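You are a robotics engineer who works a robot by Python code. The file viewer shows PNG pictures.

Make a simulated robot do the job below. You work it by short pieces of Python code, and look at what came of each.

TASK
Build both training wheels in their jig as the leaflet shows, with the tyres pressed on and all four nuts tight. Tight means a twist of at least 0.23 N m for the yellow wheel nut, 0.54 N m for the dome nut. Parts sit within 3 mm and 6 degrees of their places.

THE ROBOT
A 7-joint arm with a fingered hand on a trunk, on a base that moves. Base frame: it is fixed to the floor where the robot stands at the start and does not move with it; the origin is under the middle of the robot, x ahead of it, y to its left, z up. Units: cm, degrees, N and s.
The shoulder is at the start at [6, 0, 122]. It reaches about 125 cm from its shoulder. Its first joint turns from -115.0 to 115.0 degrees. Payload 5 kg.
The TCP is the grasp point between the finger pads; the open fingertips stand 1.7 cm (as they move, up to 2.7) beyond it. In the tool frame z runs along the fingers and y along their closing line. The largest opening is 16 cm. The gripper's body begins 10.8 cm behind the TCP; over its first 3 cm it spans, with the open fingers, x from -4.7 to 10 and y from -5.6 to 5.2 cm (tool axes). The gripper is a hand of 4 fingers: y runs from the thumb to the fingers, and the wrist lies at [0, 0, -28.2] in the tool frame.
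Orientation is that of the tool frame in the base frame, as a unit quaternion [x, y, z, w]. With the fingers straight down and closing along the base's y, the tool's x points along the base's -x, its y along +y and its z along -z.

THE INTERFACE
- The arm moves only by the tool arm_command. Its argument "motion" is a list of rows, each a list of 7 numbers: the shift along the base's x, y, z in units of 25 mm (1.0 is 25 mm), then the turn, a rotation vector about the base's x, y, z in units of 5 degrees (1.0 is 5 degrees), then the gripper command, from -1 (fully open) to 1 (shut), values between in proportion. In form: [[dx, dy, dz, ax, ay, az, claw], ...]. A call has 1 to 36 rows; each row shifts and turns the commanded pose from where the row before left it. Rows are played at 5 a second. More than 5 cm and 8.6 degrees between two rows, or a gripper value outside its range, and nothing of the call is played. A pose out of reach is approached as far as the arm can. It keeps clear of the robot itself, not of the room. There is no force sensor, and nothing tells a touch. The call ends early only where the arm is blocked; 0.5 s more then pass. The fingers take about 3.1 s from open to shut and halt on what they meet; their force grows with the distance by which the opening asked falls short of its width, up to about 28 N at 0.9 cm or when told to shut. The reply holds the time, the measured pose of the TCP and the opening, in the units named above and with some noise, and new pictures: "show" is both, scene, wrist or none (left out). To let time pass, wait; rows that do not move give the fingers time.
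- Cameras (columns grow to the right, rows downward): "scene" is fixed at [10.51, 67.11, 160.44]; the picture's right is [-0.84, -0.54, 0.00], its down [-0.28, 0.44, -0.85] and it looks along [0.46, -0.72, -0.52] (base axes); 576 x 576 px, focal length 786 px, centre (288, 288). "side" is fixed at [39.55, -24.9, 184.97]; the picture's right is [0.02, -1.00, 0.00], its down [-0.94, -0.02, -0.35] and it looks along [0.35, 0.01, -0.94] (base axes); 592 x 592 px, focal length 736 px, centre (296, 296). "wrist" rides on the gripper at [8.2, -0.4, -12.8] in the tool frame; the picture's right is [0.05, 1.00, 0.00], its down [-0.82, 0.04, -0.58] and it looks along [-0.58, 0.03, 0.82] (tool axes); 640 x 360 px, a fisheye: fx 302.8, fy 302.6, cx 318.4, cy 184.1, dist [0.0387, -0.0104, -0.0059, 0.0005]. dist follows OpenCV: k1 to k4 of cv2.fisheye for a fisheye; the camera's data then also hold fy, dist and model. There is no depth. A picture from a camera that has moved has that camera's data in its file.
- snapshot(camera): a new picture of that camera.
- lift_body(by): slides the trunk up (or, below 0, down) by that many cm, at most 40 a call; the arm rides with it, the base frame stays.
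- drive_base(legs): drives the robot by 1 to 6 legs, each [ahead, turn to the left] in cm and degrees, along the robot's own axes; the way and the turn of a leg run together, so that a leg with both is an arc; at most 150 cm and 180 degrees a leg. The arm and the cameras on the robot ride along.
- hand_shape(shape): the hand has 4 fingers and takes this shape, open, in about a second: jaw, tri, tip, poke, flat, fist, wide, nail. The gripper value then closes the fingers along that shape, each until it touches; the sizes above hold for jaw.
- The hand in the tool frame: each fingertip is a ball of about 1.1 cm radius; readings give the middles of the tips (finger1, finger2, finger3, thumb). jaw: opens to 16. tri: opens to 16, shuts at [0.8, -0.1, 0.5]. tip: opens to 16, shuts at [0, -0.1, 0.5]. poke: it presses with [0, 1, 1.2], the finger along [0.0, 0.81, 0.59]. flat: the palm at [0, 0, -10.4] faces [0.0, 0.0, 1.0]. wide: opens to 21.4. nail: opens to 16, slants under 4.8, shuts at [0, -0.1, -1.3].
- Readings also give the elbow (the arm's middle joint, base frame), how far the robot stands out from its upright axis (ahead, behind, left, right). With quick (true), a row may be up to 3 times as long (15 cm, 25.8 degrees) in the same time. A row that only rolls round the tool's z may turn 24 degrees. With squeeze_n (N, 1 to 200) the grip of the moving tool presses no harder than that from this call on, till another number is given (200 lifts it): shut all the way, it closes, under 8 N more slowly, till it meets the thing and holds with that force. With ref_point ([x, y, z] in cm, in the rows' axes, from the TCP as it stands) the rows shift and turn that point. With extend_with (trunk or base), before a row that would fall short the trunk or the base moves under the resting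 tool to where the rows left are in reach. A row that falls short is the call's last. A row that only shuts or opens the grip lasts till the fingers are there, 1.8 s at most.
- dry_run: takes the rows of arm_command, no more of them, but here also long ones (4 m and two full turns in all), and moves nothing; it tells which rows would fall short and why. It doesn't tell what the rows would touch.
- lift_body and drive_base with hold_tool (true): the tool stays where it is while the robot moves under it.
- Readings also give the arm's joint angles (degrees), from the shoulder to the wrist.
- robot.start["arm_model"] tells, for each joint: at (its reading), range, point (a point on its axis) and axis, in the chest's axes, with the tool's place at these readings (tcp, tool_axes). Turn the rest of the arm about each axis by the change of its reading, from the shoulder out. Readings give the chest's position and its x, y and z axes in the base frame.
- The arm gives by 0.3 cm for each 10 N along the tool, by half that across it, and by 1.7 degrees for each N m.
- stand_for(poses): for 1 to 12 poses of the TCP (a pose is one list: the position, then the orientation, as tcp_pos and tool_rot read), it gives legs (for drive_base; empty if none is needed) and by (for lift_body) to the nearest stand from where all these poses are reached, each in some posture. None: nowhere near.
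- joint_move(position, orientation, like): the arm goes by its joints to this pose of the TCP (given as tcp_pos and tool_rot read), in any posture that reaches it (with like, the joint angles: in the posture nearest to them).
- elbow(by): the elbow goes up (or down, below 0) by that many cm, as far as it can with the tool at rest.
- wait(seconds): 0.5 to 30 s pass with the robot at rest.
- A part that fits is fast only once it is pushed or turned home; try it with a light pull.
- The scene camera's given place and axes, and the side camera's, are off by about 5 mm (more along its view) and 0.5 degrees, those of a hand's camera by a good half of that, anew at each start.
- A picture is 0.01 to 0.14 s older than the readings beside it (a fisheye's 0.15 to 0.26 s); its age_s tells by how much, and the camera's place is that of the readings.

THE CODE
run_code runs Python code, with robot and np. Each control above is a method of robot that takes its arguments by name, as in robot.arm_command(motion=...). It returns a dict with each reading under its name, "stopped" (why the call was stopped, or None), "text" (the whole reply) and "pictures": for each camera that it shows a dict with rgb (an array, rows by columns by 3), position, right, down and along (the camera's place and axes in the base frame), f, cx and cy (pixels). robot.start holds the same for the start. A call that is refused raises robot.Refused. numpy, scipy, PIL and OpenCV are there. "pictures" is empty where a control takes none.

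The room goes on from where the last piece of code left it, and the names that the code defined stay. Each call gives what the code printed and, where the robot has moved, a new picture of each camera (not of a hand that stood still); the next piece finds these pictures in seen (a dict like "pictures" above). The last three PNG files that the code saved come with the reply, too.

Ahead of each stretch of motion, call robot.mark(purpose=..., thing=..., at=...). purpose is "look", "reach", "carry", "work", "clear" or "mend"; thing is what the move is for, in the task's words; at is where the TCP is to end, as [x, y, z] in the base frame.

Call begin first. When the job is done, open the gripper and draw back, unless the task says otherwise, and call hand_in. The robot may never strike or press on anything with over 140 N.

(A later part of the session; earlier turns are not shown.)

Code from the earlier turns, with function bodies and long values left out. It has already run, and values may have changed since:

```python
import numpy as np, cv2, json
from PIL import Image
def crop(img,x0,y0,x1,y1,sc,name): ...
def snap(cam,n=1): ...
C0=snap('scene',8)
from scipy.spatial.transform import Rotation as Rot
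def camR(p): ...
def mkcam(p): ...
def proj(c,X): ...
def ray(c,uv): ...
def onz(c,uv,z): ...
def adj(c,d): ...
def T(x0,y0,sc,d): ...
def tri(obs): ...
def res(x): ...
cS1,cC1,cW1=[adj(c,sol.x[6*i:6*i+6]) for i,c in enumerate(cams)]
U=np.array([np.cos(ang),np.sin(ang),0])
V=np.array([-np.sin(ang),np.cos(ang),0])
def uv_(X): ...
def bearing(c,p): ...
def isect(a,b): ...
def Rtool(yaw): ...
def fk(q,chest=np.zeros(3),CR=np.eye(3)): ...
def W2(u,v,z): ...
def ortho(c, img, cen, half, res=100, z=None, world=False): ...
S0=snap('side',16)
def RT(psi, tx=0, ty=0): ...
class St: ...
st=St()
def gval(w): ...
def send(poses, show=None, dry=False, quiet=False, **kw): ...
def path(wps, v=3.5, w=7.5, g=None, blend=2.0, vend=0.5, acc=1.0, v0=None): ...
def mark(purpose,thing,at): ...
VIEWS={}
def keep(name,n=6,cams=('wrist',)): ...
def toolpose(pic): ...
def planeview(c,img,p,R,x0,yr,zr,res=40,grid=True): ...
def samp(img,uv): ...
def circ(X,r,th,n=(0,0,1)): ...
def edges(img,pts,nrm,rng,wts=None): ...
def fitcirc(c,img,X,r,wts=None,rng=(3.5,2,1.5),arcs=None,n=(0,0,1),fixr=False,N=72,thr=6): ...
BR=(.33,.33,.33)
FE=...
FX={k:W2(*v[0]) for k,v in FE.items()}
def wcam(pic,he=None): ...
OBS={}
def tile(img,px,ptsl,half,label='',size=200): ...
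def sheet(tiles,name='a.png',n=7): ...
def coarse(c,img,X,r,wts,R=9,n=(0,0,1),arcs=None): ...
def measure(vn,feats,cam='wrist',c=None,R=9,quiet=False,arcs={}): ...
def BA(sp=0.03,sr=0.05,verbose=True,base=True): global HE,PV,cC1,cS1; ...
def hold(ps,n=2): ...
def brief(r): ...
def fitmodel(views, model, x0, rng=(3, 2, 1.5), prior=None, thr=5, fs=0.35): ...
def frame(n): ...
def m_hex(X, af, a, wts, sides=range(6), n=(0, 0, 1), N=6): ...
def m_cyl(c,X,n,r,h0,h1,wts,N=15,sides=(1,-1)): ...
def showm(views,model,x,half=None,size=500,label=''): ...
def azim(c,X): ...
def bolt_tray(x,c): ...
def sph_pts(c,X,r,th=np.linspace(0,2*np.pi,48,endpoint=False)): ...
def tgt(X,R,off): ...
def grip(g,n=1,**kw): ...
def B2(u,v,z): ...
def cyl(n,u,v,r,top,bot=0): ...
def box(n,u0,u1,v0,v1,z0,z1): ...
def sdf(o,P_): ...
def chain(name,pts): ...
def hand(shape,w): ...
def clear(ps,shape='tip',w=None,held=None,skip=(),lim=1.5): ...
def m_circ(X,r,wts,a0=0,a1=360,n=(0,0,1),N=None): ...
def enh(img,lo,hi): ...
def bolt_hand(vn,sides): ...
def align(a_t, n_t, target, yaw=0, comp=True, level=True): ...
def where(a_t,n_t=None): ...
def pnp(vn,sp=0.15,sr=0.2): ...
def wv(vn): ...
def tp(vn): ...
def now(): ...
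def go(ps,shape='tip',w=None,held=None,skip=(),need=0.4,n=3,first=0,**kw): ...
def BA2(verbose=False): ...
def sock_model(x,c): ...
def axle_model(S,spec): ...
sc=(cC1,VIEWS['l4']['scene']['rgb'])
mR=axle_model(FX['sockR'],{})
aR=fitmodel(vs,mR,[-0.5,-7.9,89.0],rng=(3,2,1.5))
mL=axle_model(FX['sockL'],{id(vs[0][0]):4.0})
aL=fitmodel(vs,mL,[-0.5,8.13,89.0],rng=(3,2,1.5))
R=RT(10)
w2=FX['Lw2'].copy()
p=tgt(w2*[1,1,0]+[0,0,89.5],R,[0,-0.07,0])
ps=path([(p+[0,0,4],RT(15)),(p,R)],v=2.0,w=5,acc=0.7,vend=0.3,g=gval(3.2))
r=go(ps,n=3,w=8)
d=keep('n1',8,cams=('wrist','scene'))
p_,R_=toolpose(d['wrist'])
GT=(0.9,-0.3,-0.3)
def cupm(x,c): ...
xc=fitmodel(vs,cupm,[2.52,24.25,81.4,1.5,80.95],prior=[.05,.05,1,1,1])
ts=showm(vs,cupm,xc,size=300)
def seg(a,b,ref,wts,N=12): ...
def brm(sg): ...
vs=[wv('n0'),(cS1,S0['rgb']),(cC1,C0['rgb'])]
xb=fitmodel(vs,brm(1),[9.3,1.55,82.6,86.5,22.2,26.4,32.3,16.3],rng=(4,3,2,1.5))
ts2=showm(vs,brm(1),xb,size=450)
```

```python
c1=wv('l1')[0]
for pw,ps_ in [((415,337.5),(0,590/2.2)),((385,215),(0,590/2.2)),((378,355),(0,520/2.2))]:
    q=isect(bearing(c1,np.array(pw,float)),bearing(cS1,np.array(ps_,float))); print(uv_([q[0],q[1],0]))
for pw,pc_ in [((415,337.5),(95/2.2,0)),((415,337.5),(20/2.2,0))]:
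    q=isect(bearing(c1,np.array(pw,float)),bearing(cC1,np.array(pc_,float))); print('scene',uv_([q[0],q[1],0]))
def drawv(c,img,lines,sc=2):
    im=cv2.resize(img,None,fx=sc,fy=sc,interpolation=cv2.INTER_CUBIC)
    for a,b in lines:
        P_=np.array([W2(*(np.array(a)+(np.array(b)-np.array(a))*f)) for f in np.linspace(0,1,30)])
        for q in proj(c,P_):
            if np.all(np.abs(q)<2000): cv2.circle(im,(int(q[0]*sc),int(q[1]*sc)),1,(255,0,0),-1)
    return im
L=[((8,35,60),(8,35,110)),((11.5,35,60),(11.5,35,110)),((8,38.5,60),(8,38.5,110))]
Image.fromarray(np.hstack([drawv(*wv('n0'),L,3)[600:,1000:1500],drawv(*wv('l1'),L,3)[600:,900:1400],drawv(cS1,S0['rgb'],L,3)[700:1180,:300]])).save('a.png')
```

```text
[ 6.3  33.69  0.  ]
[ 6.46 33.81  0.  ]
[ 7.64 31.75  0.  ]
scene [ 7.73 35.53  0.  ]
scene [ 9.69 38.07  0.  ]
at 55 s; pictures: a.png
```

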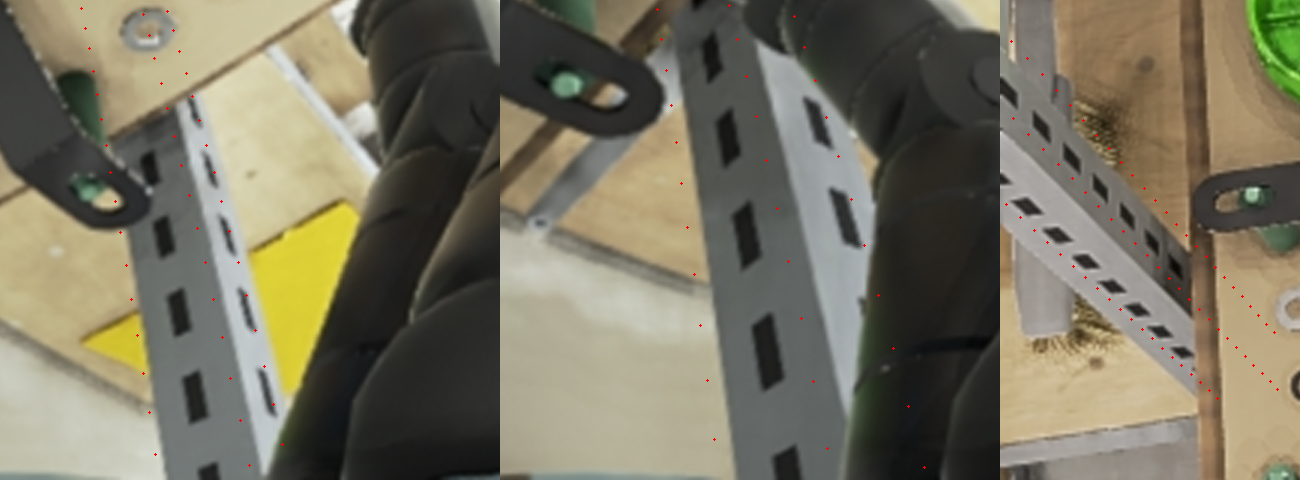

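```python
OFF=np.zeros(3); OB={}; ZT=80.98; V0=0.125
for s_,sg in (('L',1),('R',-1)):
    y=lambda v:V0+sg*v
    cyl('post'+s_,10.65,y(8),1.05,91.6); cyl('pin'+s_,10.65,y(8),0.45,92.3); cyl('sock'+s_,-0.48,y(8),1.75,83.16); cyl('axle'+s_,-0.48,y(8),0.5,89.1)
    cyl('wheel'+s_,20.06,y(24.03),5.5,85.0); cyl('tyre'+s_,20.7,y(7.8),6.5,84.0); cyl('cup'+s_,2.53,y(24.12),1.54,81.42)
    cyl('sleeve'+s_,-3.5,y(24.12),0.7,84.4); cyl('dome'+s_,-3.5,y(18.55),1.0,84.1); cyl('pegA'+s_,-9.5,y(18.5),1.1,82.5); cyl('pegB'+s_,-9.5,y(24.1),0.8,82.8); cyl('pegC'+s_,-9.5,y(29.65),1.1,82.5); cyl('pegD'+s_,-3.5,y(29.65),0.85,82.5)
    lo=lambda a,b:(min(y(a),y(b)),max(y(a),y(b)))
    box('brLo'+s_,7.73,10.8,*lo(17.0,22.4),80,82.55); cyl('brEnd'+s_,9.26,y(17.83),1.53,82.55)
    for i in range(8): box('brM%d'%i+s_,7.73,10.8,*lo(22.2+i*.51,22.2+(i+1)*.51),82.1+i*.5,83.1+i*.5)
    box('brHi'+s_,7.73,10.8,*lo(26.2,31.2),86.2,86.6); cyl('brHiEnd'+s_,9.26,y(30.6),1.53,86.6,86.2); cyl('brPost'+s_,9.28,y(29.05),1.0,86.8)
    box('tray'+s_,-12.5,27.5,*lo(15.55,32.55),0,ZT)
    cyl('scN'+s_,-1.98,y(11),0.55,81.7); cyl('scF'+s_,12.03,y(11),0.55,81.7)
for f,r_ in dict(Lw1=1.1,Lw2=1.1,Rw1=1.1,Lblk=.9,Rblk=.9,Lnut=.98,Rnut=.98).items(): q=uv_(FX[f]); cyl(f,q[0],q[1],r_,q[2]+0.03)
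box('table',-14.1,49,-33.9,34.1,70,80.35); box('jig',-3.5,13.5,-12.4,12.65,70,81.4); box('wall',-200,60,-60,-34.8,0,300); box('shelf',7.5,50,35.3,120,0,200); box('wrench',-12.5,-7.5,-12.5,11,70,81.3)
OB['leaflet']=('l',)
_hand=hand
def hand(shape,w):
    if shape!='nail': return _hand(shape,w)
    S=chain('thumb',[(0,-3.2,-10.8,1.5),(0,-6.45-w/4,-5.9,1.55),(0,-w/2-3.9,-2.1,1.3),(0,-w/2-1.55,-1.32,1.3)])
    S+=chain('f2',[(0,3.5,-10.8,1.4),(0,6.3+w/4,-5.6,1.25),(0,w/2+3.4,-2.1,1.1),(0,w/2+1.03,-1.15,1.15)])
    for x in (3,-3): S+=chain('idle',[(x,4,-10.8,1.4),(x,8.3,-6.1,1.25),(x,12.55,-1.5,1.1),(x,13.5,-1.5,0.5)])
    for x in (-3,0,3):
        for y in (-3.6,0,3.6):
            for z in (-12.4,-14.7): S.append(('palm',np.array([x,y,z,2.1])))
    S+=chain('cam',[(5,0,-13.5,1),(8.8,-0.4,-13.2,1.6)]); S.append(('back',np.array([-5.3,-2.5,-15,1.3]))); S.append(('wrist',np.array([0,0,-28.2,6.3])))
    return [s[0] for s in S],np.array([s[1] for s in S])
def clr1(p,R,nm,S,skip=()):
    P_=uv_(p+R.apply(S[:,:3])); out=[]; act=np.array([n in('thumb','f2') for n in nm])
    for n,o in OB.items():
        if n in skip: continue
        d=sdf(o,P_)-S[:,3]
        if n.startswith('tray') or n=='table': d=np.where(act,9,d+0.3)
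        if n in('wall','shelf','leaflet'): d=d-0.4
        j=np.argmin(d); out.append((round(float(d[j]),2),n,nm[j]))
    return sorted(out)[:3]
def search(X,w,skip,psis=range(-180,180,5),tilts=((0,0),(0,6),(0,-6),(3,0),(3,6),(3,-6),(4,12),(4,-12)),off=(0,-0.18,0.1),shape='nail',top=4):
    nm,S=hand(shape,w)
    for tx,ty in tilts:
        res=[]
        for psi in psis:
            R=RT(psi,tx,ty); res.append((clr1(tgt(X,R,off),R,nm,S,skip),psi))
        res.sort(key=lambda a:-a[0][0][0]); print('  ',(tx,ty),[(a[1],a[0][0]) for a in res[:top]])
print(RT(0,3,0).apply([0,1,0]))
for f in ('Lw2','Lw1','Rw1'):
    print(f); search(FX[f]*[1,1,0]+[0,0,ZT],2.4,(f,),top=3)
```

```text
[-0.17  0.98 -0.05]
Lw2
   (0, 0) [(35, (0.12, 'cupL', 'f2')), (40, (0.11, 'pegDL', 'idle')), (160, (0.04, 'sockL', 'idle'))]
   (0, 6) [(35, (0.06, 'cupL', 'f2')), (40, (-0.01, 'brLoL', 'thumb')), (10, (-0.04, 'cupL', 'f2'))]
   (0, -6) [(35, (0.18, 'cupL', 'f2')), (40, (-0.0, 'pegDL', 'idle')), (0, (-0.01, 'cupL', 'f2'))]
   (3, 0) [(40, (0.08, 'pegDL', 'idle')), (35, (-0.04, 'cupL', 'f2')), (5, (-0.19, 'cupL', 'f2'))]
   (3, 6) [(5, (-0.19, 'brHiL', 'idle')), (35, (-0.19, 'trayL', 'idle')), (40, (-0.19, 'trayL', 'idle'))]
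   (3, -6) [(0, (-0.19, 'trayL', 'idle')), (30, (-0.19, 'trayL', 'idle')), (35, (-0.19, 'trayL', 'idle'))]
   (4, 12) [(135, (-0.67, 'brM4L', 'thumb')), (15, (-0.69, 'trayL', 'idle')), (10, (-0.7, 'trayL', 'idle'))]
   (4, -12) [(120, (-0.61, 'brLoL', 'thumb')), (115, (-0.64, 'brLoL', 'thumb')), (-130, (-0.7, 'brLoL', 'f2'))]
Lw1
   (0, 0) [(175, (-0.3, 'shelf', 'thumb')), (-165, (-0.46, 'brLoL', 'idle')), (135, (-0.47, 'brHiEndL', 'thumb'))]
   (0, 6) [(175, (0.33, 'brLoL', 'idle')), (-160, (-0.21, 'brM2L', 'f2')), (-180, (-0.25, 'brEndL', 'idle'))]
   (0, -6) [(15, (0.03, 'brM2L', 'thumb')), (140, (-0.42, 'brHiEndL', 'thumb')), (10, (-0.43, 'shelf', 'idle'))]
   (3, 0) [(175, (-0.27, 'shelf', 'thumb')), (140, (-0.38, 'brHiEndL', 'thumb')), (-165, (-0.58, 'brLoL', 'idle'))]
   (3, 6) [(170, (-0.19, 'trayL', 'idle')), (175, (-0.19, 'trayL', 'idle')), (-160, (-0.31, 'brM2L', 'f2'))]
   (3, -6) [(15, (0.07, 'shelf', 'palm')), (20, (-0.32, 'brM3L', 'thumb')), (10, (-0.42, 'shelf', 'idle'))]
   (4, 12) [(-160, (-0.71, 'trayL', 'idle')), (-180, (-0.73, 'trayL', 'idle')), (-155, (-0.73, 'trayL', 'idle'))]
   (4, -12) [(15, (0.47, 'brM2L', 'thumb')), (10, (0.23, 'shelf', 'idle')), (20, (0.04, 'brM2L', 'thumb'))]
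Rw1
   (0, 0) [(-40, (-1.07, 'brEndR', 'idle')), (-35, (-1.27, 'wall', 'thumb')), (35, (-1.27, 'wall', 'thumb'))]
   (0, 6) [(40, (-0.59, 'wall', 'cam')), (35, (-0.91, 'wall', 'thumb')), (45, (-1.05, 'wall', 'cam'))]
   (0, -6) [(-35, (-0.95, 'brEndR', 'idle')), (-30, (-1.28, 'wall', 'thumb')), (-45, (-1.39, 'brLoR', 'idle'))]
   (3, 0) [(40, (-0.98, 'wall', 'cam')), (35, (-1.0, 'wall', 'thumb')), (-35, (-1.22, 'brEndR', 'idle'))]
   (3, 6) [(40, (-0.38, 'brHiEndR', 'thumb')), (35, (-0.62, 'wall', 'thumb')), (30, (-0.98, 'wall', 'thumb'))]
   (3, -6) [(-30, (-0.98, 'wall', 'thumb')), (-35, (-1.1, 'brEndR', 'idle')), (-25, (-1.29, 'wall', 'thumb'))]
   (4, 12) [(30, (-0.73, 'trayR', 'idle')), (35, (-0.73, 'trayR', 'idle')), (40, (-0.94, 'brHiEndR', 'thumb'))]
   (4, -12) [(-30, (-0.73, 'trayR', 'idle')), (-25, (-0.91, 'wall', 'thumb')), (-35, (-1.04, 'brEndR', 'idle'))]
at 55 s; pictures: none, as the robot has not moved
```

```python
def clrs(P_,nm,S,skip,near):
    act=np.array([n in('thumb','f2') for n in nm]); sh=P_.shape[:2]; best=np.full(sh[0],9.0); who=[None]*sh[0]
    for n in near:
        if n in skip: continue
        d=sdf(OB[n],P_.reshape(-1,3)).reshape(sh)-S[:,3]
        if n.startswith('tray') or n=='table': d=np.where(act,9,d+0.4)
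        if n in('wall','shelf','leaflet'): d=d-0.3
        m=d.min(1); j=d.argmin(1)
        for i in np.where(m<best)[0]: who[i]=(n,nm[j[i]])
        best=np.minimum(best,m)
    return best,who
def search(X,w,skip,txs=(0,-3,-6),tys=(0,-5,5,-10,10,-15,15),off=(0,-0.18,0.1),shape='nail',psis=np.arange(-180,180,2.5),top=3):
    nm,S=hand(shape,w); near=[n for n in OB if sdf(OB[n],uv_(X)[None])[0]<17]
    for tx in txs:
        res=[]
        for ty in tys:
            P_=np.array([uv_(tgt(X,R,off)+R.apply(S[:,:3])) for R in [RT(psi,tx,ty) for psi in psis]])
            b,who=clrs(P_,nm,S,skip,near)
            for i in range(len(psis)):
                if b[i]>=b[i-1] and b[i]>=b[(i+1)%len(psis)]: res.append((round(float(b[i]),2),float(psis[i]),ty,who[i]))
        res.sort(key=lambda a:-a[0]+0.01*abs(a[2])); print('  tx',tx,res[:top])
for f in ('Lw2','Lw1','Rw1'):
    print(f); search(FX[f]*[1,1,0]+[0,0,ZT],2.2,(f,))
gone=tuple(n for n in OB if n.startswith(('sleeve','wheel','tyre')))
for f in ('Lnut','Rnut'):
    print(f); search(FX[f]*[1,1,0]+[0,0,ZT],2.2,(f,'Lw1','Lw2','Rw1')+gone)
gone+=tuple(n for n in OB if n.startswith('br') and not n.startswith('brPost'))
for f in ('Lblk','Rblk'):
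    print(f); search(FX[f]*[1,1,0]+[0,0,ZT],1.8,(f,'Lw1','Lw2','Rw1','Lnut','Rnut')+gone)
```

```text
Lw2
  tx 0 [(0.28, 37.5, -5, ('cupL', 'f2')), (0.22, 37.5, 0, ('cupL', 'f2')), (0.2, 32.5, -10, ('cupL', 'f2'))]
  tx -3 [(0.43, 37.5, -5, ('cupL', 'f2')), (0.33, 37.5, 0, ('brLoL', 'thumb')), (0.38, 35.0, -10, ('sleeveL', 'idle'))]
  tx -6 [(0.53, 35.0, -5, ('cupL', 'f2')), (0.47, 35.0, 0, ('cupL', 'f2')), (0.57, 37.5, -10, ('sleeveL', 'idle'))]
Lw1
  tx 0 [(0.7, 12.5, -15, ('brM2L', 'thumb')), (0.51, 12.5, -10, ('brM2L', 'thumb')), (0.35, 175.0, 10, ('trayL', 'idle'))]
  tx -3 [(0.62, 12.5, -15, ('brM2L', 'thumb')), (0.55, -180.0, 15, ('cupL', 'f2')), (0.45, 177.5, 10, ('shelf', 'palm'))]
  tx -6 [(0.93, -170.0, 15, ('brEndL', 'idle')), (0.93, -167.5, 15, ('brEndL', 'idle')), (0.68, -165.0, 10, ('brM3L', 'f2'))]
Rw1
  tx 0 [(-0.32, 37.5, 10, ('wall', 'thumb')), (-0.46, -32.5, -15, ('wall', 'thumb')), (-0.46, 32.5, 15, ('domeR', 'idle'))]
  tx -3 [(-0.44, 40.0, 10, ('brHiEndR', 'thumb')), (-0.54, 35.0, 15, ('wall', 'thumb')), (-0.68, -42.5, -5, ('brLoR', 'idle'))]
  tx -6 [(-0.32, -45.0, -10, ('brM4R', 'f2')), (-0.59, 37.5, 15, ('wall', 'thumb')), (-0.62, -47.5, -15, ('brLoR', 'idle'))]
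Lnut
  tx 0 [(0.17, 47.5, 5, ('pegBL', 'f2')), (0.2, 47.5, 10, ('pegCL', 'f2')), (0.14, -132.5, -5, ('pegBL', 'thumb'))]
  tx -3 [(0.32, 172.5, -15, ('pegAL', 'f2')), (0.24, 172.5, -10, ('pegAL', 'f2')), (0.1, -132.5, 0, ('pegBL', 'thumb'))]
  tx -6 [(0.45, 170.0, -15, ('pegBL', 'f2')), (0.35, 170.0, -10, ('pegBL', 'f2')), (0.25, 170.0, -5, ('pegBL', 'f2'))]
Rnut
  tx 0 [(0.22, -52.5, 10, ('brLoR', 'f2')), (0.08, -52.5, 5, ('postR', 'idle')), (0.08, 145.0, 5, ('cupR', 'f2'))]
  tx -3 [(0.44, -57.5, 0, ('scFR', 'idle')), (0.43, -55.0, 5, ('cupR', 'thumb')), (0.37, 135.0, 10, ('pegDR', 'idle'))]
  tx -6 [(0.68, -60.0, -5, ('brLoR', 'f2')), (0.6, -60.0, 0, ('brLoR', 'f2')), (0.58, -65.0, -10, ('scFR', 'idle'))]
Lblk
  tx 0 [(0.57, 155.0, 0, ('pegAL', 'idle')), (0.44, 155.0, 5, ('pegAL', 'idle')), (0.38, 155.0, -5, ('domeL', 'idle'))]
  tx -3 [(0.65, 155.0, 0, ('cupL', 'f2')), (0.73, 157.5, 10, ('domeL', 'idle')), (0.62, 152.5, -5, ('cupL', 'f2'))]
  tx -6 [(0.78, 155.0, 5, ('pegAL', 'idle')), (0.83, 157.5, 10, ('domeL', 'idle')), (0.64, 160.0, 15, ('domeL', 'idle'))]
Rblk
  tx 0 [(0.09, -40.0, -10, ('pegCR', 'thumb')), (-0.03, -42.5, -5, ('wall', 'thumb')), (-0.2, -40.0, -15, ('domeR', 'idle'))]
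  tx -3 [(-0.09, -42.5, -10, ('pegCR', 'thumb')), (-0.07, -40.0, -15, ('pegCR', 'thumb')), (-0.21, -45.0, -5, ('wall', 'palm'))]
  tx -6 [(-0.15, -40.0, -15, ('wall', 'thumb')), (-0.2, -42.5, -10, ('wall', 'thumb')), (-0.3, 100.0, 15, ('pegCR', 'f2'))]
at 55 s; pictures: none, as the robot has not moved
```

```python
def clear(ps,shape='tip',w=None,held=None,skip=(),lim=1.5):
    best={}; prev=(st.p,st.R,st.g); cache={}
    for i,(p,R,g) in enumerate(ps):
        ww=round(w if w is not None else 8*(1-g),2)
        if ww not in cache:
            nm,S=hand(shape,ww)
            if held is not None: nm=nm+['held']*len(held); S=np.vstack([S,held])
            cache[ww]=(nm,S,np.array([n in('thumb','f2','held') for n in nm]))
        nm,S,act=cache[ww]
        for f in (0.25,0.5,0.75,1):
            pp=prev[0]+(p-prev[0])*f; RR=Rot.from_rotvec((R*prev[1].inv()).as_rotvec()*f)*prev[1]
            P_=uv_(pp+RR.apply(S[:,:3]))
            for n,o in OB.items():
                if n in skip: continue
                d=sdf(o,P_)-S[:,3]
                if n.startswith('tray') or n=='table': d=np.where(act,d+0.7,d+0.2)
                j=np.argmin(d)
                if d[j]<best.get(n,(lim,))[0]: best[n]=(round(float(d[j]),2),nm[j],i)
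        prev=(p,R,g)
    return sorted([(v,k) for k,v in best.items()])
NP=np.array([0,-0.18,0.1])
R=RT(37.5,-1.5,0); X=FX['Lw2']*[1,1,0]+[0,0,ZT]; p=tgt(X+[0,0,0.4],R,NP)
ps=path([(p+[0,0,4.5],R),(p,R)],v=1.6,w=7,acc=0.6,vend=0.25,g=gval(2.3),blend=0.7)
r=go(ps,'nail',skip=('Lw2',),need=0.2); print(r['fingertips']); d=keep('n2',8)
measure('n2',['Lw2','Lblk','Lsl','Lnut','Lhub','scFL','scNL','Lw1'],quiet=False); d['fix']=pnp('n2'); p_,R_=now(); print('true-cmd',p_-st.p,'washer in tool',R_.inv().apply(FX['Lw2']-p_))
crop(d['wrist']['rgb'],220,90,420,250,5,'a.png')
```

```text
9 rows [((0.47, 'thumb', 8), 'brLoL'), ((0.61, 'f2', 8), 'cupL'), ((0.66, 'thumb', 8), 'brEndL'), ((0.83, 'idle', 8), 'pegDL'), ((0.83, 'idle', 8), 'sleeveL')]
t 57.5 stop None bench [ 3.83 19.75 81.54] err [0.14 0.03 0.06] rerr [ 0.17  0.27 -0.11] w 2.33 q [8.5, 48.2, 21.5, 122.6, -50.4, 19.3, -82.7] elbow [ -9.83   7.97 152.52]
[[2.99, 12.1, -1.23], [0.03, 2.2, -1.22], [-3.0, 12.1, -1.22], [0.0, -2.49, -1.39]]
n2 Lw2 d [ 0.06 -0.03] r 1.093 mad 0.14 inl 0.96 
n2 Lblk d [ 0.65 -0.85] r 1.707 mad 0.27 inl 0.11 BAD
n2 Lsl d [ 0.19 -0.12] r 0.522 mad 0.19 inl 0.72 
n2 Lnut d [0.03 0.02] r 0.496 mad 0.09 inl 1.00 
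n2 scFL d [ 0.07 -0.03] r 0.536 mad 0.23 inl 0.99 
n2 Lw1 d [ 0.05 -0.03] r 1.075 mad 0.19 inl 0.69 
n2 pnp [-0.12  0.   -0.05  0.1  -0.21 -0.02] rms px 1.02 sd [0.04 0.03 0.03 0.11 0.11 0.07]
true-cmd [0.07 0.06 0.04] washer in tool [ 0.09 -0.17  0.3 ]
at 58 s; pictures: scene, wrist, side, a.png
```

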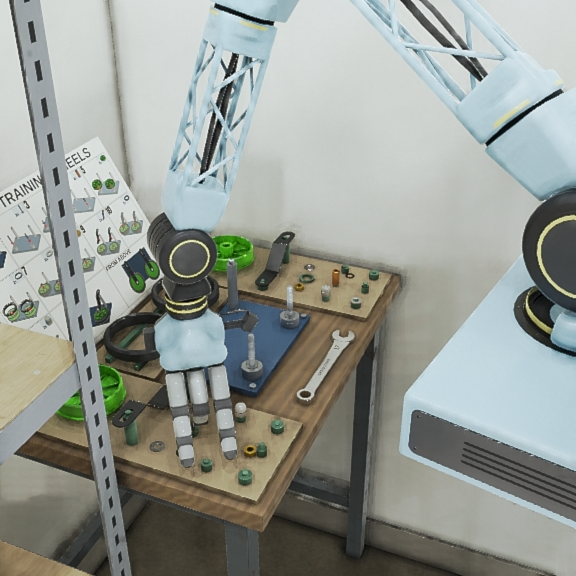

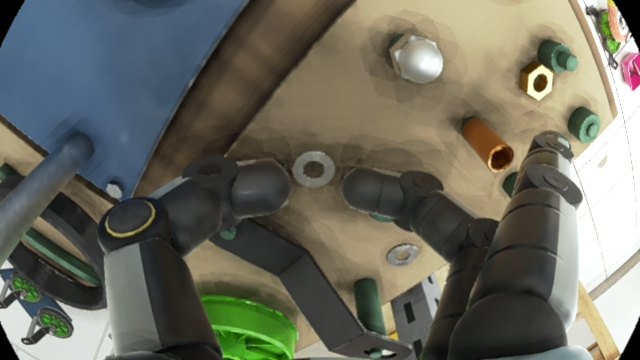

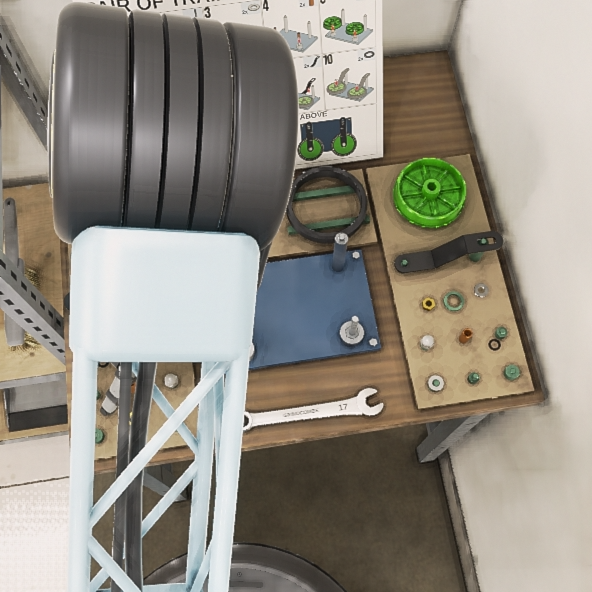

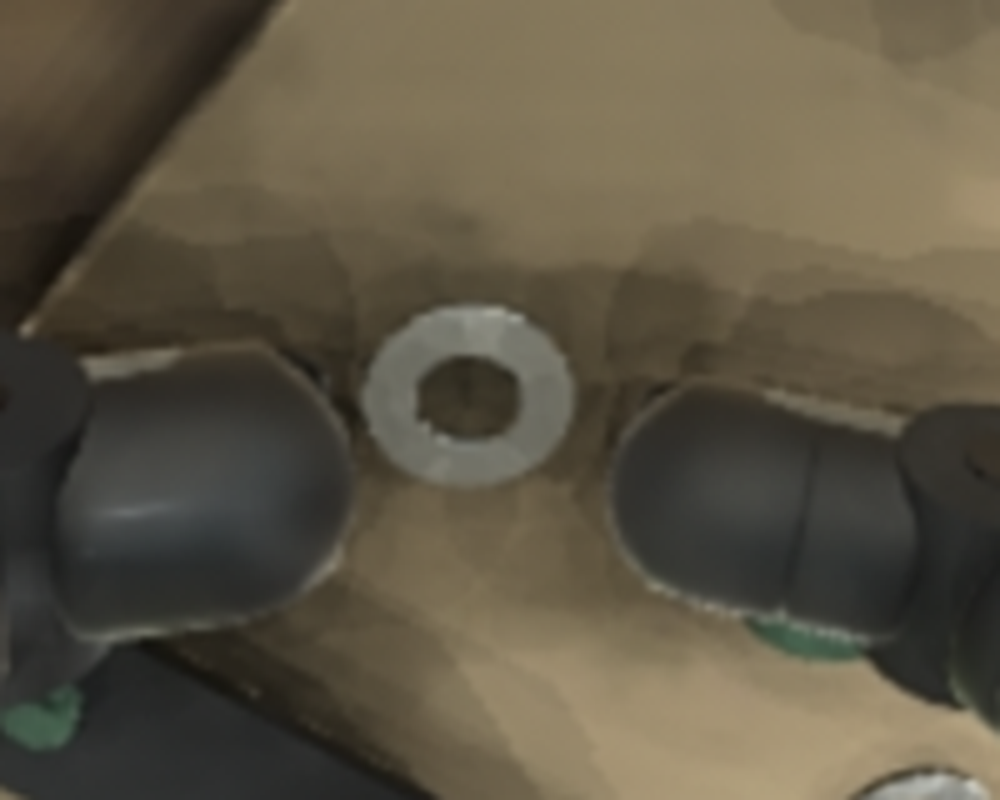

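```python
OBS.pop(('n2','wrist','Lsl')); VIEWS['n2']['fix']=pnp('n2'); p_,R_=now(); print('true-cmd',p_-st.p,'washer in tool',R_.inv().apply(FX['Lw2']-p_))
p0=st.p+st.R.apply([0.06,0,0])
r=send(hold([(p0+[0,0,-dz],st.R,st.g) for dz in (0.25,0.45,0.58)],2),show='wrist'); print(r['fingertips']); d=keep('n3',8)
measure('n3',['Lw2','Lnut','scFL','Lw1'],quiet=True); d['fix']=pnp('n3'); p_,R_=now(); print('true-cmd',p_-st.p,(R_*st.R.inv()).as_rotvec(degrees=True),'washer in tool',R_.inv().apply(FX['Lw2']-p_))
crop(d['wrist']['rgb'],240,120,400,230,5,'a.png')
```

```text
n2 pnp [-0.09  0.   -0.05  0.09 -0.15  0.  ] rms px 0.07 sd [0.04 0.03 0.02 0.11 0.12 0.06]
true-cmd [0.08 0.06 0.03] washer in tool [ 0.1  -0.16  0.3 ]
t 59.0 stop None bench [ 3.79 19.7  80.9 ] err [ 0.14  0.02 -0.01] rerr [ 0.08  0.21 -0.09] w 2.33 q [8.2, 48.7, 20.9, 122.5, -50.8, 18.7, -82.4] elbow [ -9.48   8.26 151.96]
[[3.04, 12.27, -1.35], [0.03, 2.2, -1.22], [-3.0, 11.93, -1.02], [0.0, -2.49, -1.39]]
n3 pnp [-0.06 -0.07  0.03  0.13 -0.05 -0.06] rms px 0.08 sd [0.05 0.04 0.04 0.17 0.15 0.1 ]
true-cmd [ 0.1  -0.02  0.04] [ 0.21  0.16 -0.15] washer in tool [-0.01 -0.08 -0.27]
at 59 s; pictures: scene, wrist, side, a.png
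```

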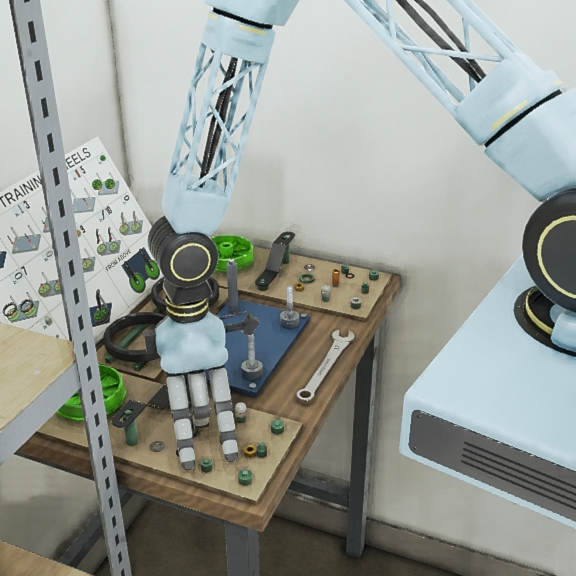

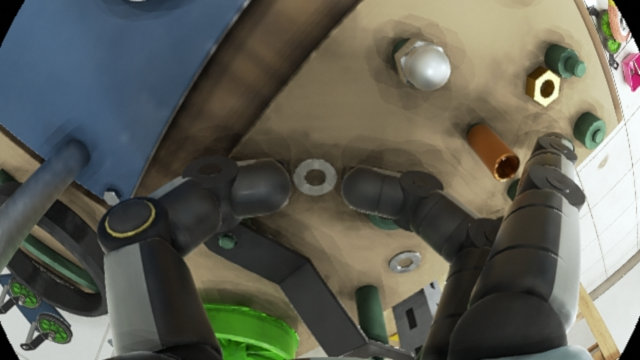

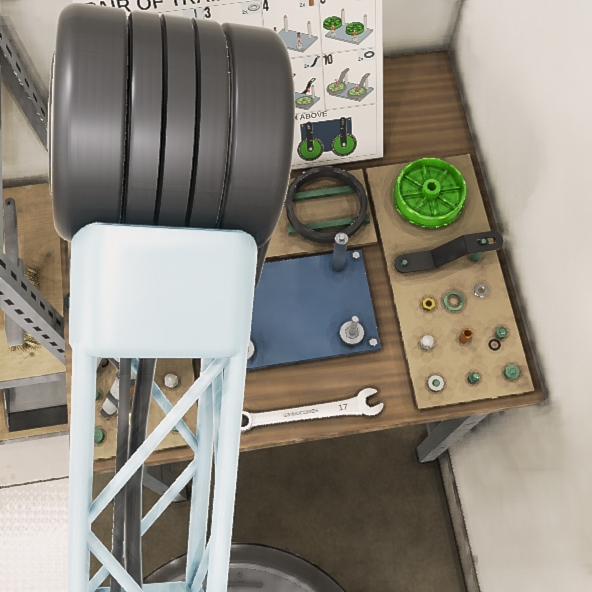

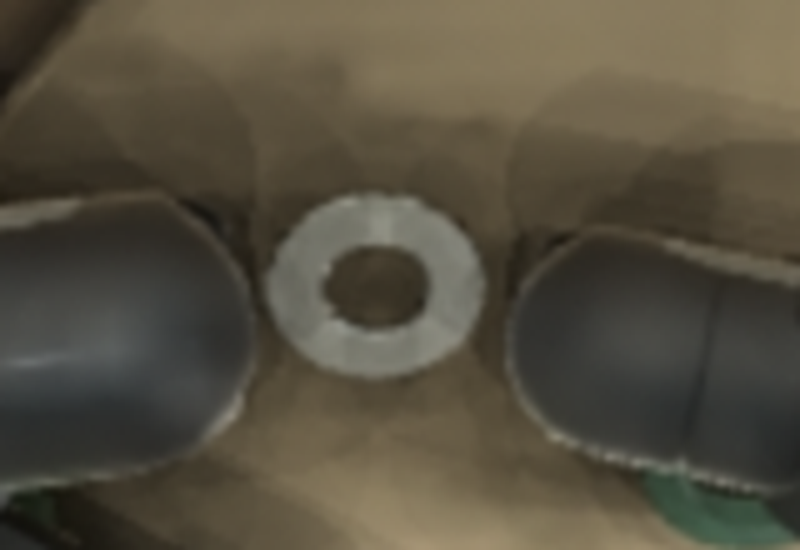

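```python
r=send(hold([(st.p+[0,0,-dz],st.R,st.g) for dz in (0.15,0.25)],2),show='wrist'); print(r['fingertips']); d=keep('n4',8)
measure('n4',['Lw2','Lnut','scFL','Lw1'],quiet=True); d['fix']=pnp('n4'); p_,R_=now(); print('true-cmd',p_-st.p,(R_*st.R.inv()).as_rotvec(degrees=True),'washer in tool',R_.inv().apply(FX['Lw2']-p_))
crop(d['wrist']['rgb'],240,120,400,230,5,'a.png')
```

```text
t 59.9 stop None bench [ 3.7  19.62 80.65] err [ 0.07 -0.07 -0.01] rerr [-0.17 -0.03 -0.03] w 2.39 q [7.6, 48.7, 20.3, 122.6, -51.1, 18.2, -82.0] elbow [ -9.46   8.3  151.85]
[[3.09, 12.2, -1.32], [0.03, 2.2, -1.22], [-3.0, 11.93, -1.02], [0.03, -2.41, -1.55]]
n4 pnp [ 0.   -0.01  0.15  0.24 -0.05 -0.07] rms px 0.07 sd [0.05 0.04 0.04 0.19 0.15 0.1 ]
true-cmd [ 0.09 -0.04  0.17] [ 0.07 -0.08 -0.1 ] washer in tool [-0.03 -0.08 -0.39]
at 60 s; pictures: scene, wrist, side, a.png
```

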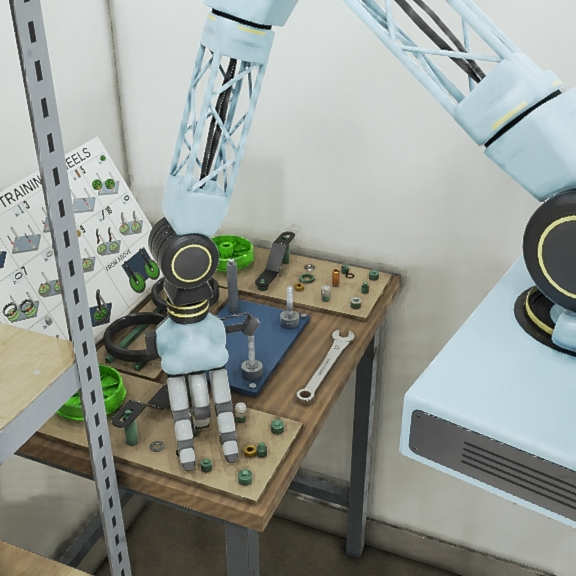

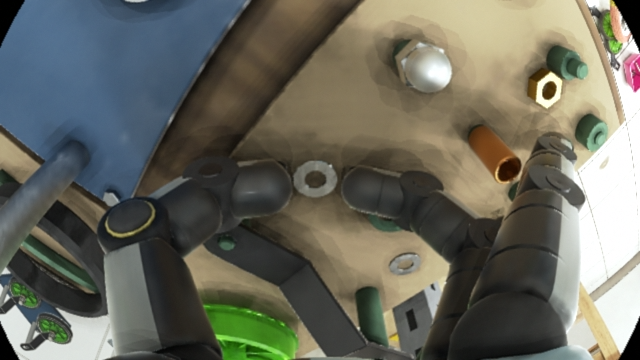

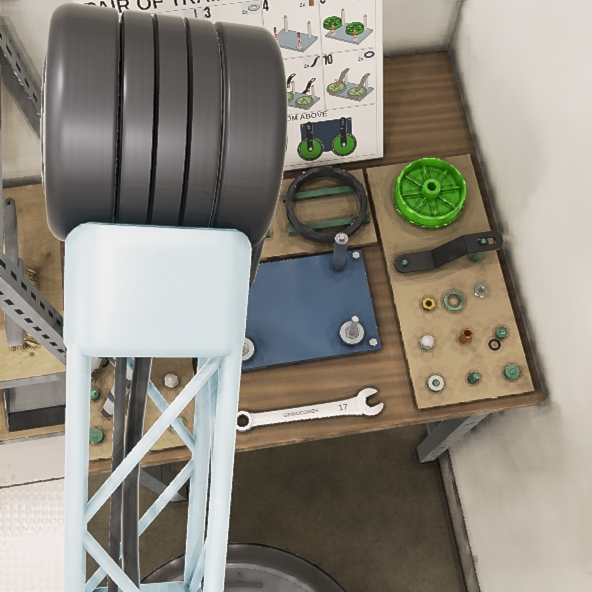

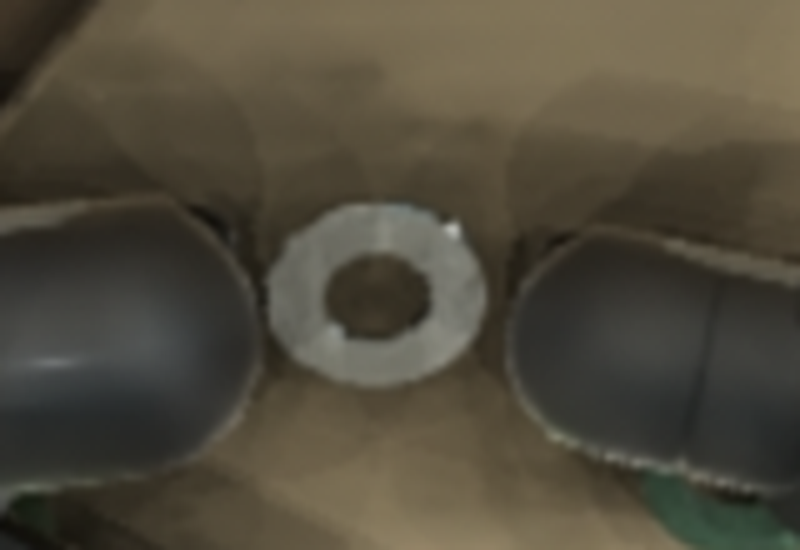

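```python
r=send([(st.p+[0,0,-0.08],st.R,st.g)],quiet=True)
r=grip(1.0,2,squeeze_n=5); print(r['fingertips']); d=keep('n5',8)
crop(d['wrist']['rgb'],240,120,400,230,5,'a.png')
```

```text
t 61.9 stop None bench [ 3.67 19.72 80.85] err [0.03 0.03 0.28] rerr [ 0.4   0.35 -0.03] w 1.44 q [8.5, 49.0, 21.3, 122.4, -50.7, 18.8, -82.8] elbow [ -9.18   8.02 151.91]
[[2.96, 11.63, -0.68], [-0.02, 1.55, -1.11], [-2.99, 11.41, -0.66], [0.03, -2.09, -1.33]]
at 62 s; pictures: scene, wrist, side, a.png
```

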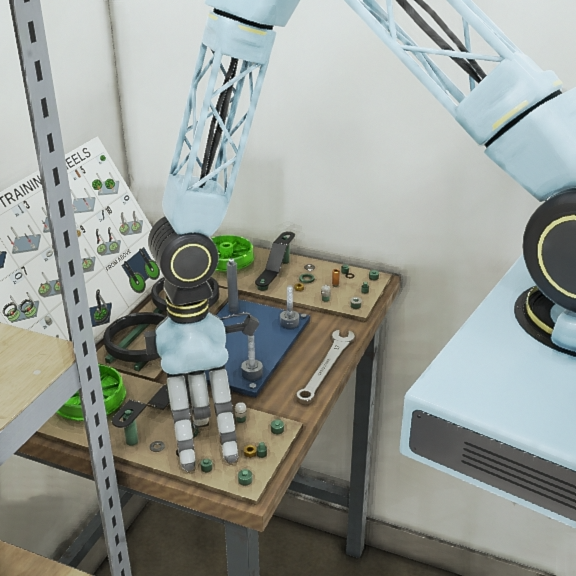

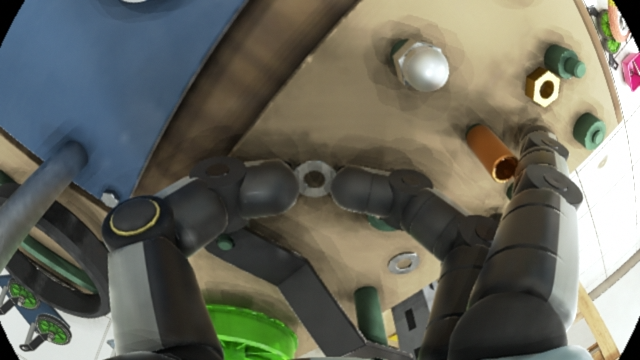

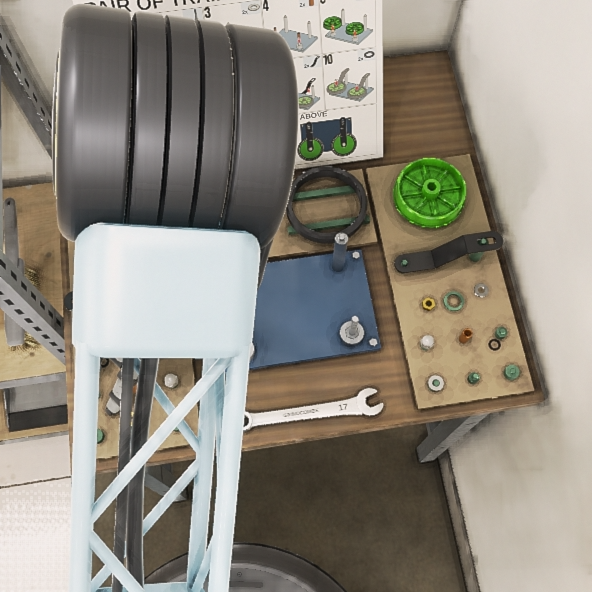

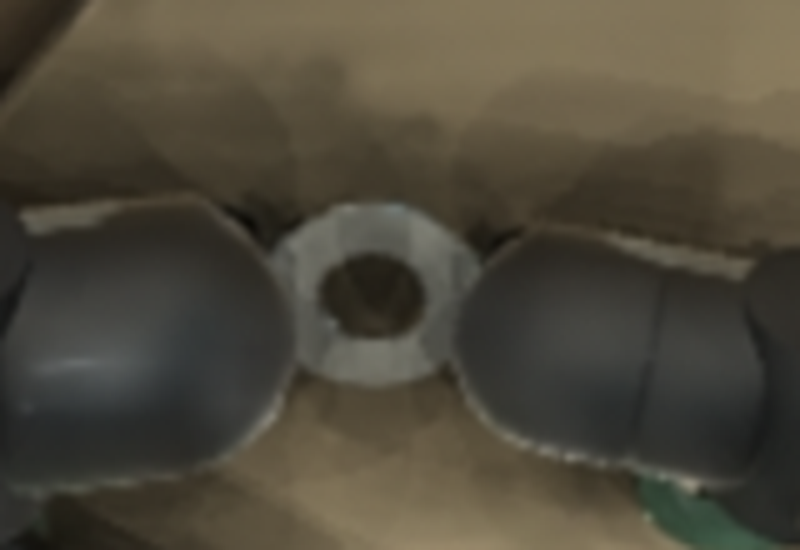

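```python
AL=W2(-0.45,8.11,89.1)
mark('carry','washer (left)',AL-[0,0,5])
r=send(hold([(st.p+[0,0,dz],st.R,st.g) for dz in (0.4,1.1,1.9,2.7,3.5,4.2)],2),show='wrist'); print(r['fingertips']); d=keep('n6',8)
crop(d['wrist']['rgb'],240,120,400,230,5,'a.png')
```

```text
t 63.6 stop None bench [ 3.6  19.69 84.7 ] err [-0.04 -0.01 -0.07] rerr [ 0.06  0.2  -0.09] w 1.3 q [11.6, 45.0, 25.2, 123.8, -47.9, 22.3, -85.2] elbow [-11.99   6.94 154.35]
[[3.02, 10.47, 0.03], [0.05, 1.67, -1.14], [-3.06, 9.97, 0.21], [0.03, -2.09, -1.33]]
at 64 s; pictures: scene, wrist, side, a.png
```

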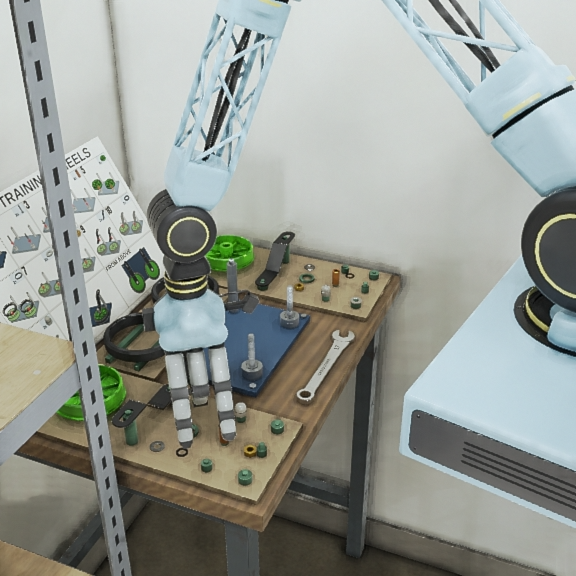

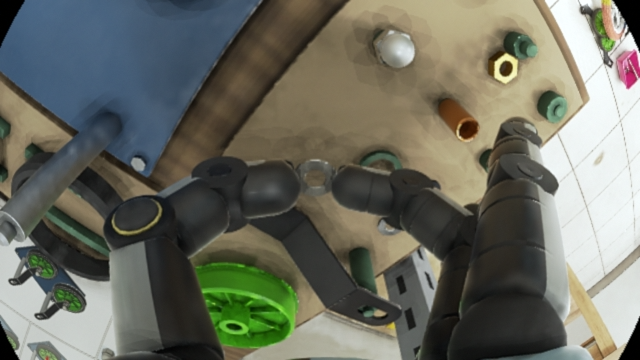

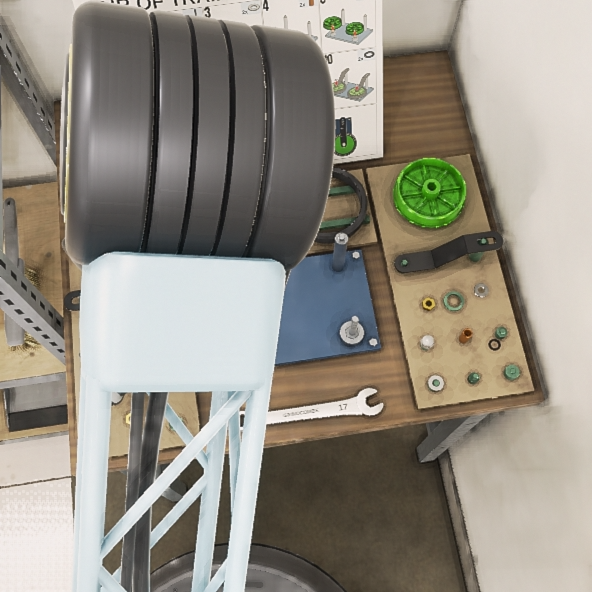

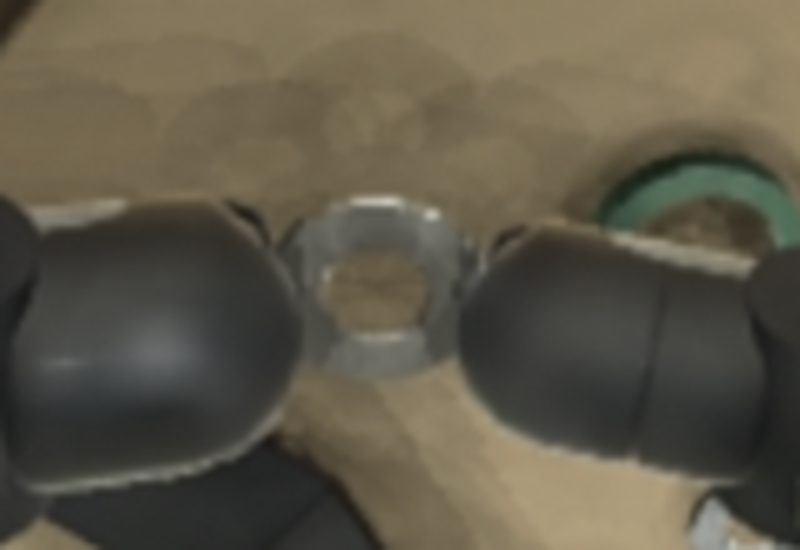

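```python
_hand2=hand
CURL=[True]
def hand(shape,w):
    nm,S=_hand2(shape,w)
    if shape=='nail' and w<1.9 and CURL[0]:
        E=[]
        for x in (3,-3): E+=chain('idle',[(x,8.0,-5.8,1.25),(x,10.0,0.2,1.15)])+chain('idle',[(x,8.0,-5.8,1.25),(x,11.4,-0.5,1.15)])
        nm=nm+[e[0] for e in E]; S=np.vstack([S,[e[1] for e in E]])
    return nm,S
del OB['Lw2']; FE.pop('Lw2_',None)
search(FX['sockL']+[0,0,0.3],1.3,('axleL','sockL'),txs=(-1.5,),tys=(0,),top=6)
search(FX['sockR']+[0,0,0.3],1.3,('axleR','sockR'),txs=(-1.5,),tys=(0,),top=6)
search(FX['Rw2']-[0,0,0.2],1.6,('pegAR',),txs=(0,),tys=(0,),top=6)
R=RT(75,-1.5,0); WT=np.array([0,-0.08,-0.3]); p=tgt(AL+[0,0,1.0],R,WT)
ps=path([(st.p+[0,0,4],st.R),(W2(2,15,91.3),RT(55,-1.5)),(p+[0,0,1]+V*1.5,R),(p,R)],v=2.2,w=6,acc=0.6,vend=0.25,blend=1.5)
r=go(ps,'nail',w=1.3,held=np.array([[0,0,-0.2,0.3]]),need=0.3); print(r['fingertips']); d=keep('n7',16)
ts=measure('n7',['sockL','scNL','scNR','scFR','scFL','sockR','Lsl','Lnut','Lblk','ring','Lw1'],arcs={'sockL':[(150,360)]}); d['fix']=pnp('n7')
crop(d['wrist']['rgb'],250,90,390,220,6,'a.png')
```

```text
tx -1.5 [(1.28, -42.5, 0, ('jig', 'idle')), (1.18, 62.5, 0, ('wrench', 'idle')), (1.18, 65.0, 0, ('wrench', 'idle')), (1.18, 67.5, 0, ('wrench', 'idle')), (1.18, 70.0, 0, ('wrench', 'idle')), (1.18, 72.5, 0, ('wrench', 'idle'))]
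  tx -1.5 [(1.28, -137.5, 0, ('jig', 'idle')), (1.18, 37.5, 0, ('wrench', 'idle')), (1.18, 40.0, 0, ('wrench', 'idle')), (1.18, 42.5, 0, ('wrench', 'idle')), (1.18, 45.0, 0, ('wrench', 'idle')), (1.18, 47.5, 0, ('wrench', 'idle'))]
  tx 0 [(1.39, 127.5, 0, ('domeR', 'thumb')), (1.25, 52.5, 0, ('sleeveR', 'thumb')), (0.31, 150.0, 0, ('trayR', 'idle')), (0.27, 177.5, 0, ('Rblk', 'idle')), (0.18, -125.0, 0, ('cupR', 'idle')), (-0.07, -105.0, 0, ('Rnut', 'idle'))]
12 rows [((0.32, 'idle', 0), 'sleeveL'), ((0.6, 'held', 11), 'axleL')]
t 66.7 stop None bench [-0.56  8.2  89.77] err [-0.04  0.07 -0.03] rerr [-0.07 -0.05 -0.29] w 1.3 q [35.7, 41.9, 38.6, 128.4, -56.0, 30.3, -127.8] elbow [-21.16  -4.65 156.92]
[[3.02, 10.47, 0.03], [0.05, 1.67, -1.14], [-3.06, 9.97, 0.21], [0.03, -2.09, -1.33]]
n7 sockL d [-0.02 -0.12] r 1.719 mad 0.14 inl 0.57 
n7 scNL d [-0.01 -0.12] r 0.534 mad 0.21 inl 0.94 
n7 scFL d [-0.06 -0.1 ] r 0.543 mad 0.17 inl 0.64 
n7 Lsl d [ 0.13 -0.32] r 0.479 mad 0.14 inl 0.94 
n7 Lnut d [-0.   -0.14] r 0.443 mad 0.09 inl 1.00 
n7 Lblk d [-0.03 -0.17] r 0.909 mad 0.14 inl 0.93 
n7 ring d [-0.03 -0.11] r 0.918 mad 0.16 inl 1.00 
n7 Lw1 d [-0.06 -0.23] r 0.979 mad 0.21 inl 0.83 
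n7 pnp [-0.02  0.06  0.03  0.11 -0.06 -0.  ] rms px 0.42 sd [0.05 0.04 0.05 0.11 0.12 0.05]
at 67 s; pictures: scene, wrist, side, a.png
```

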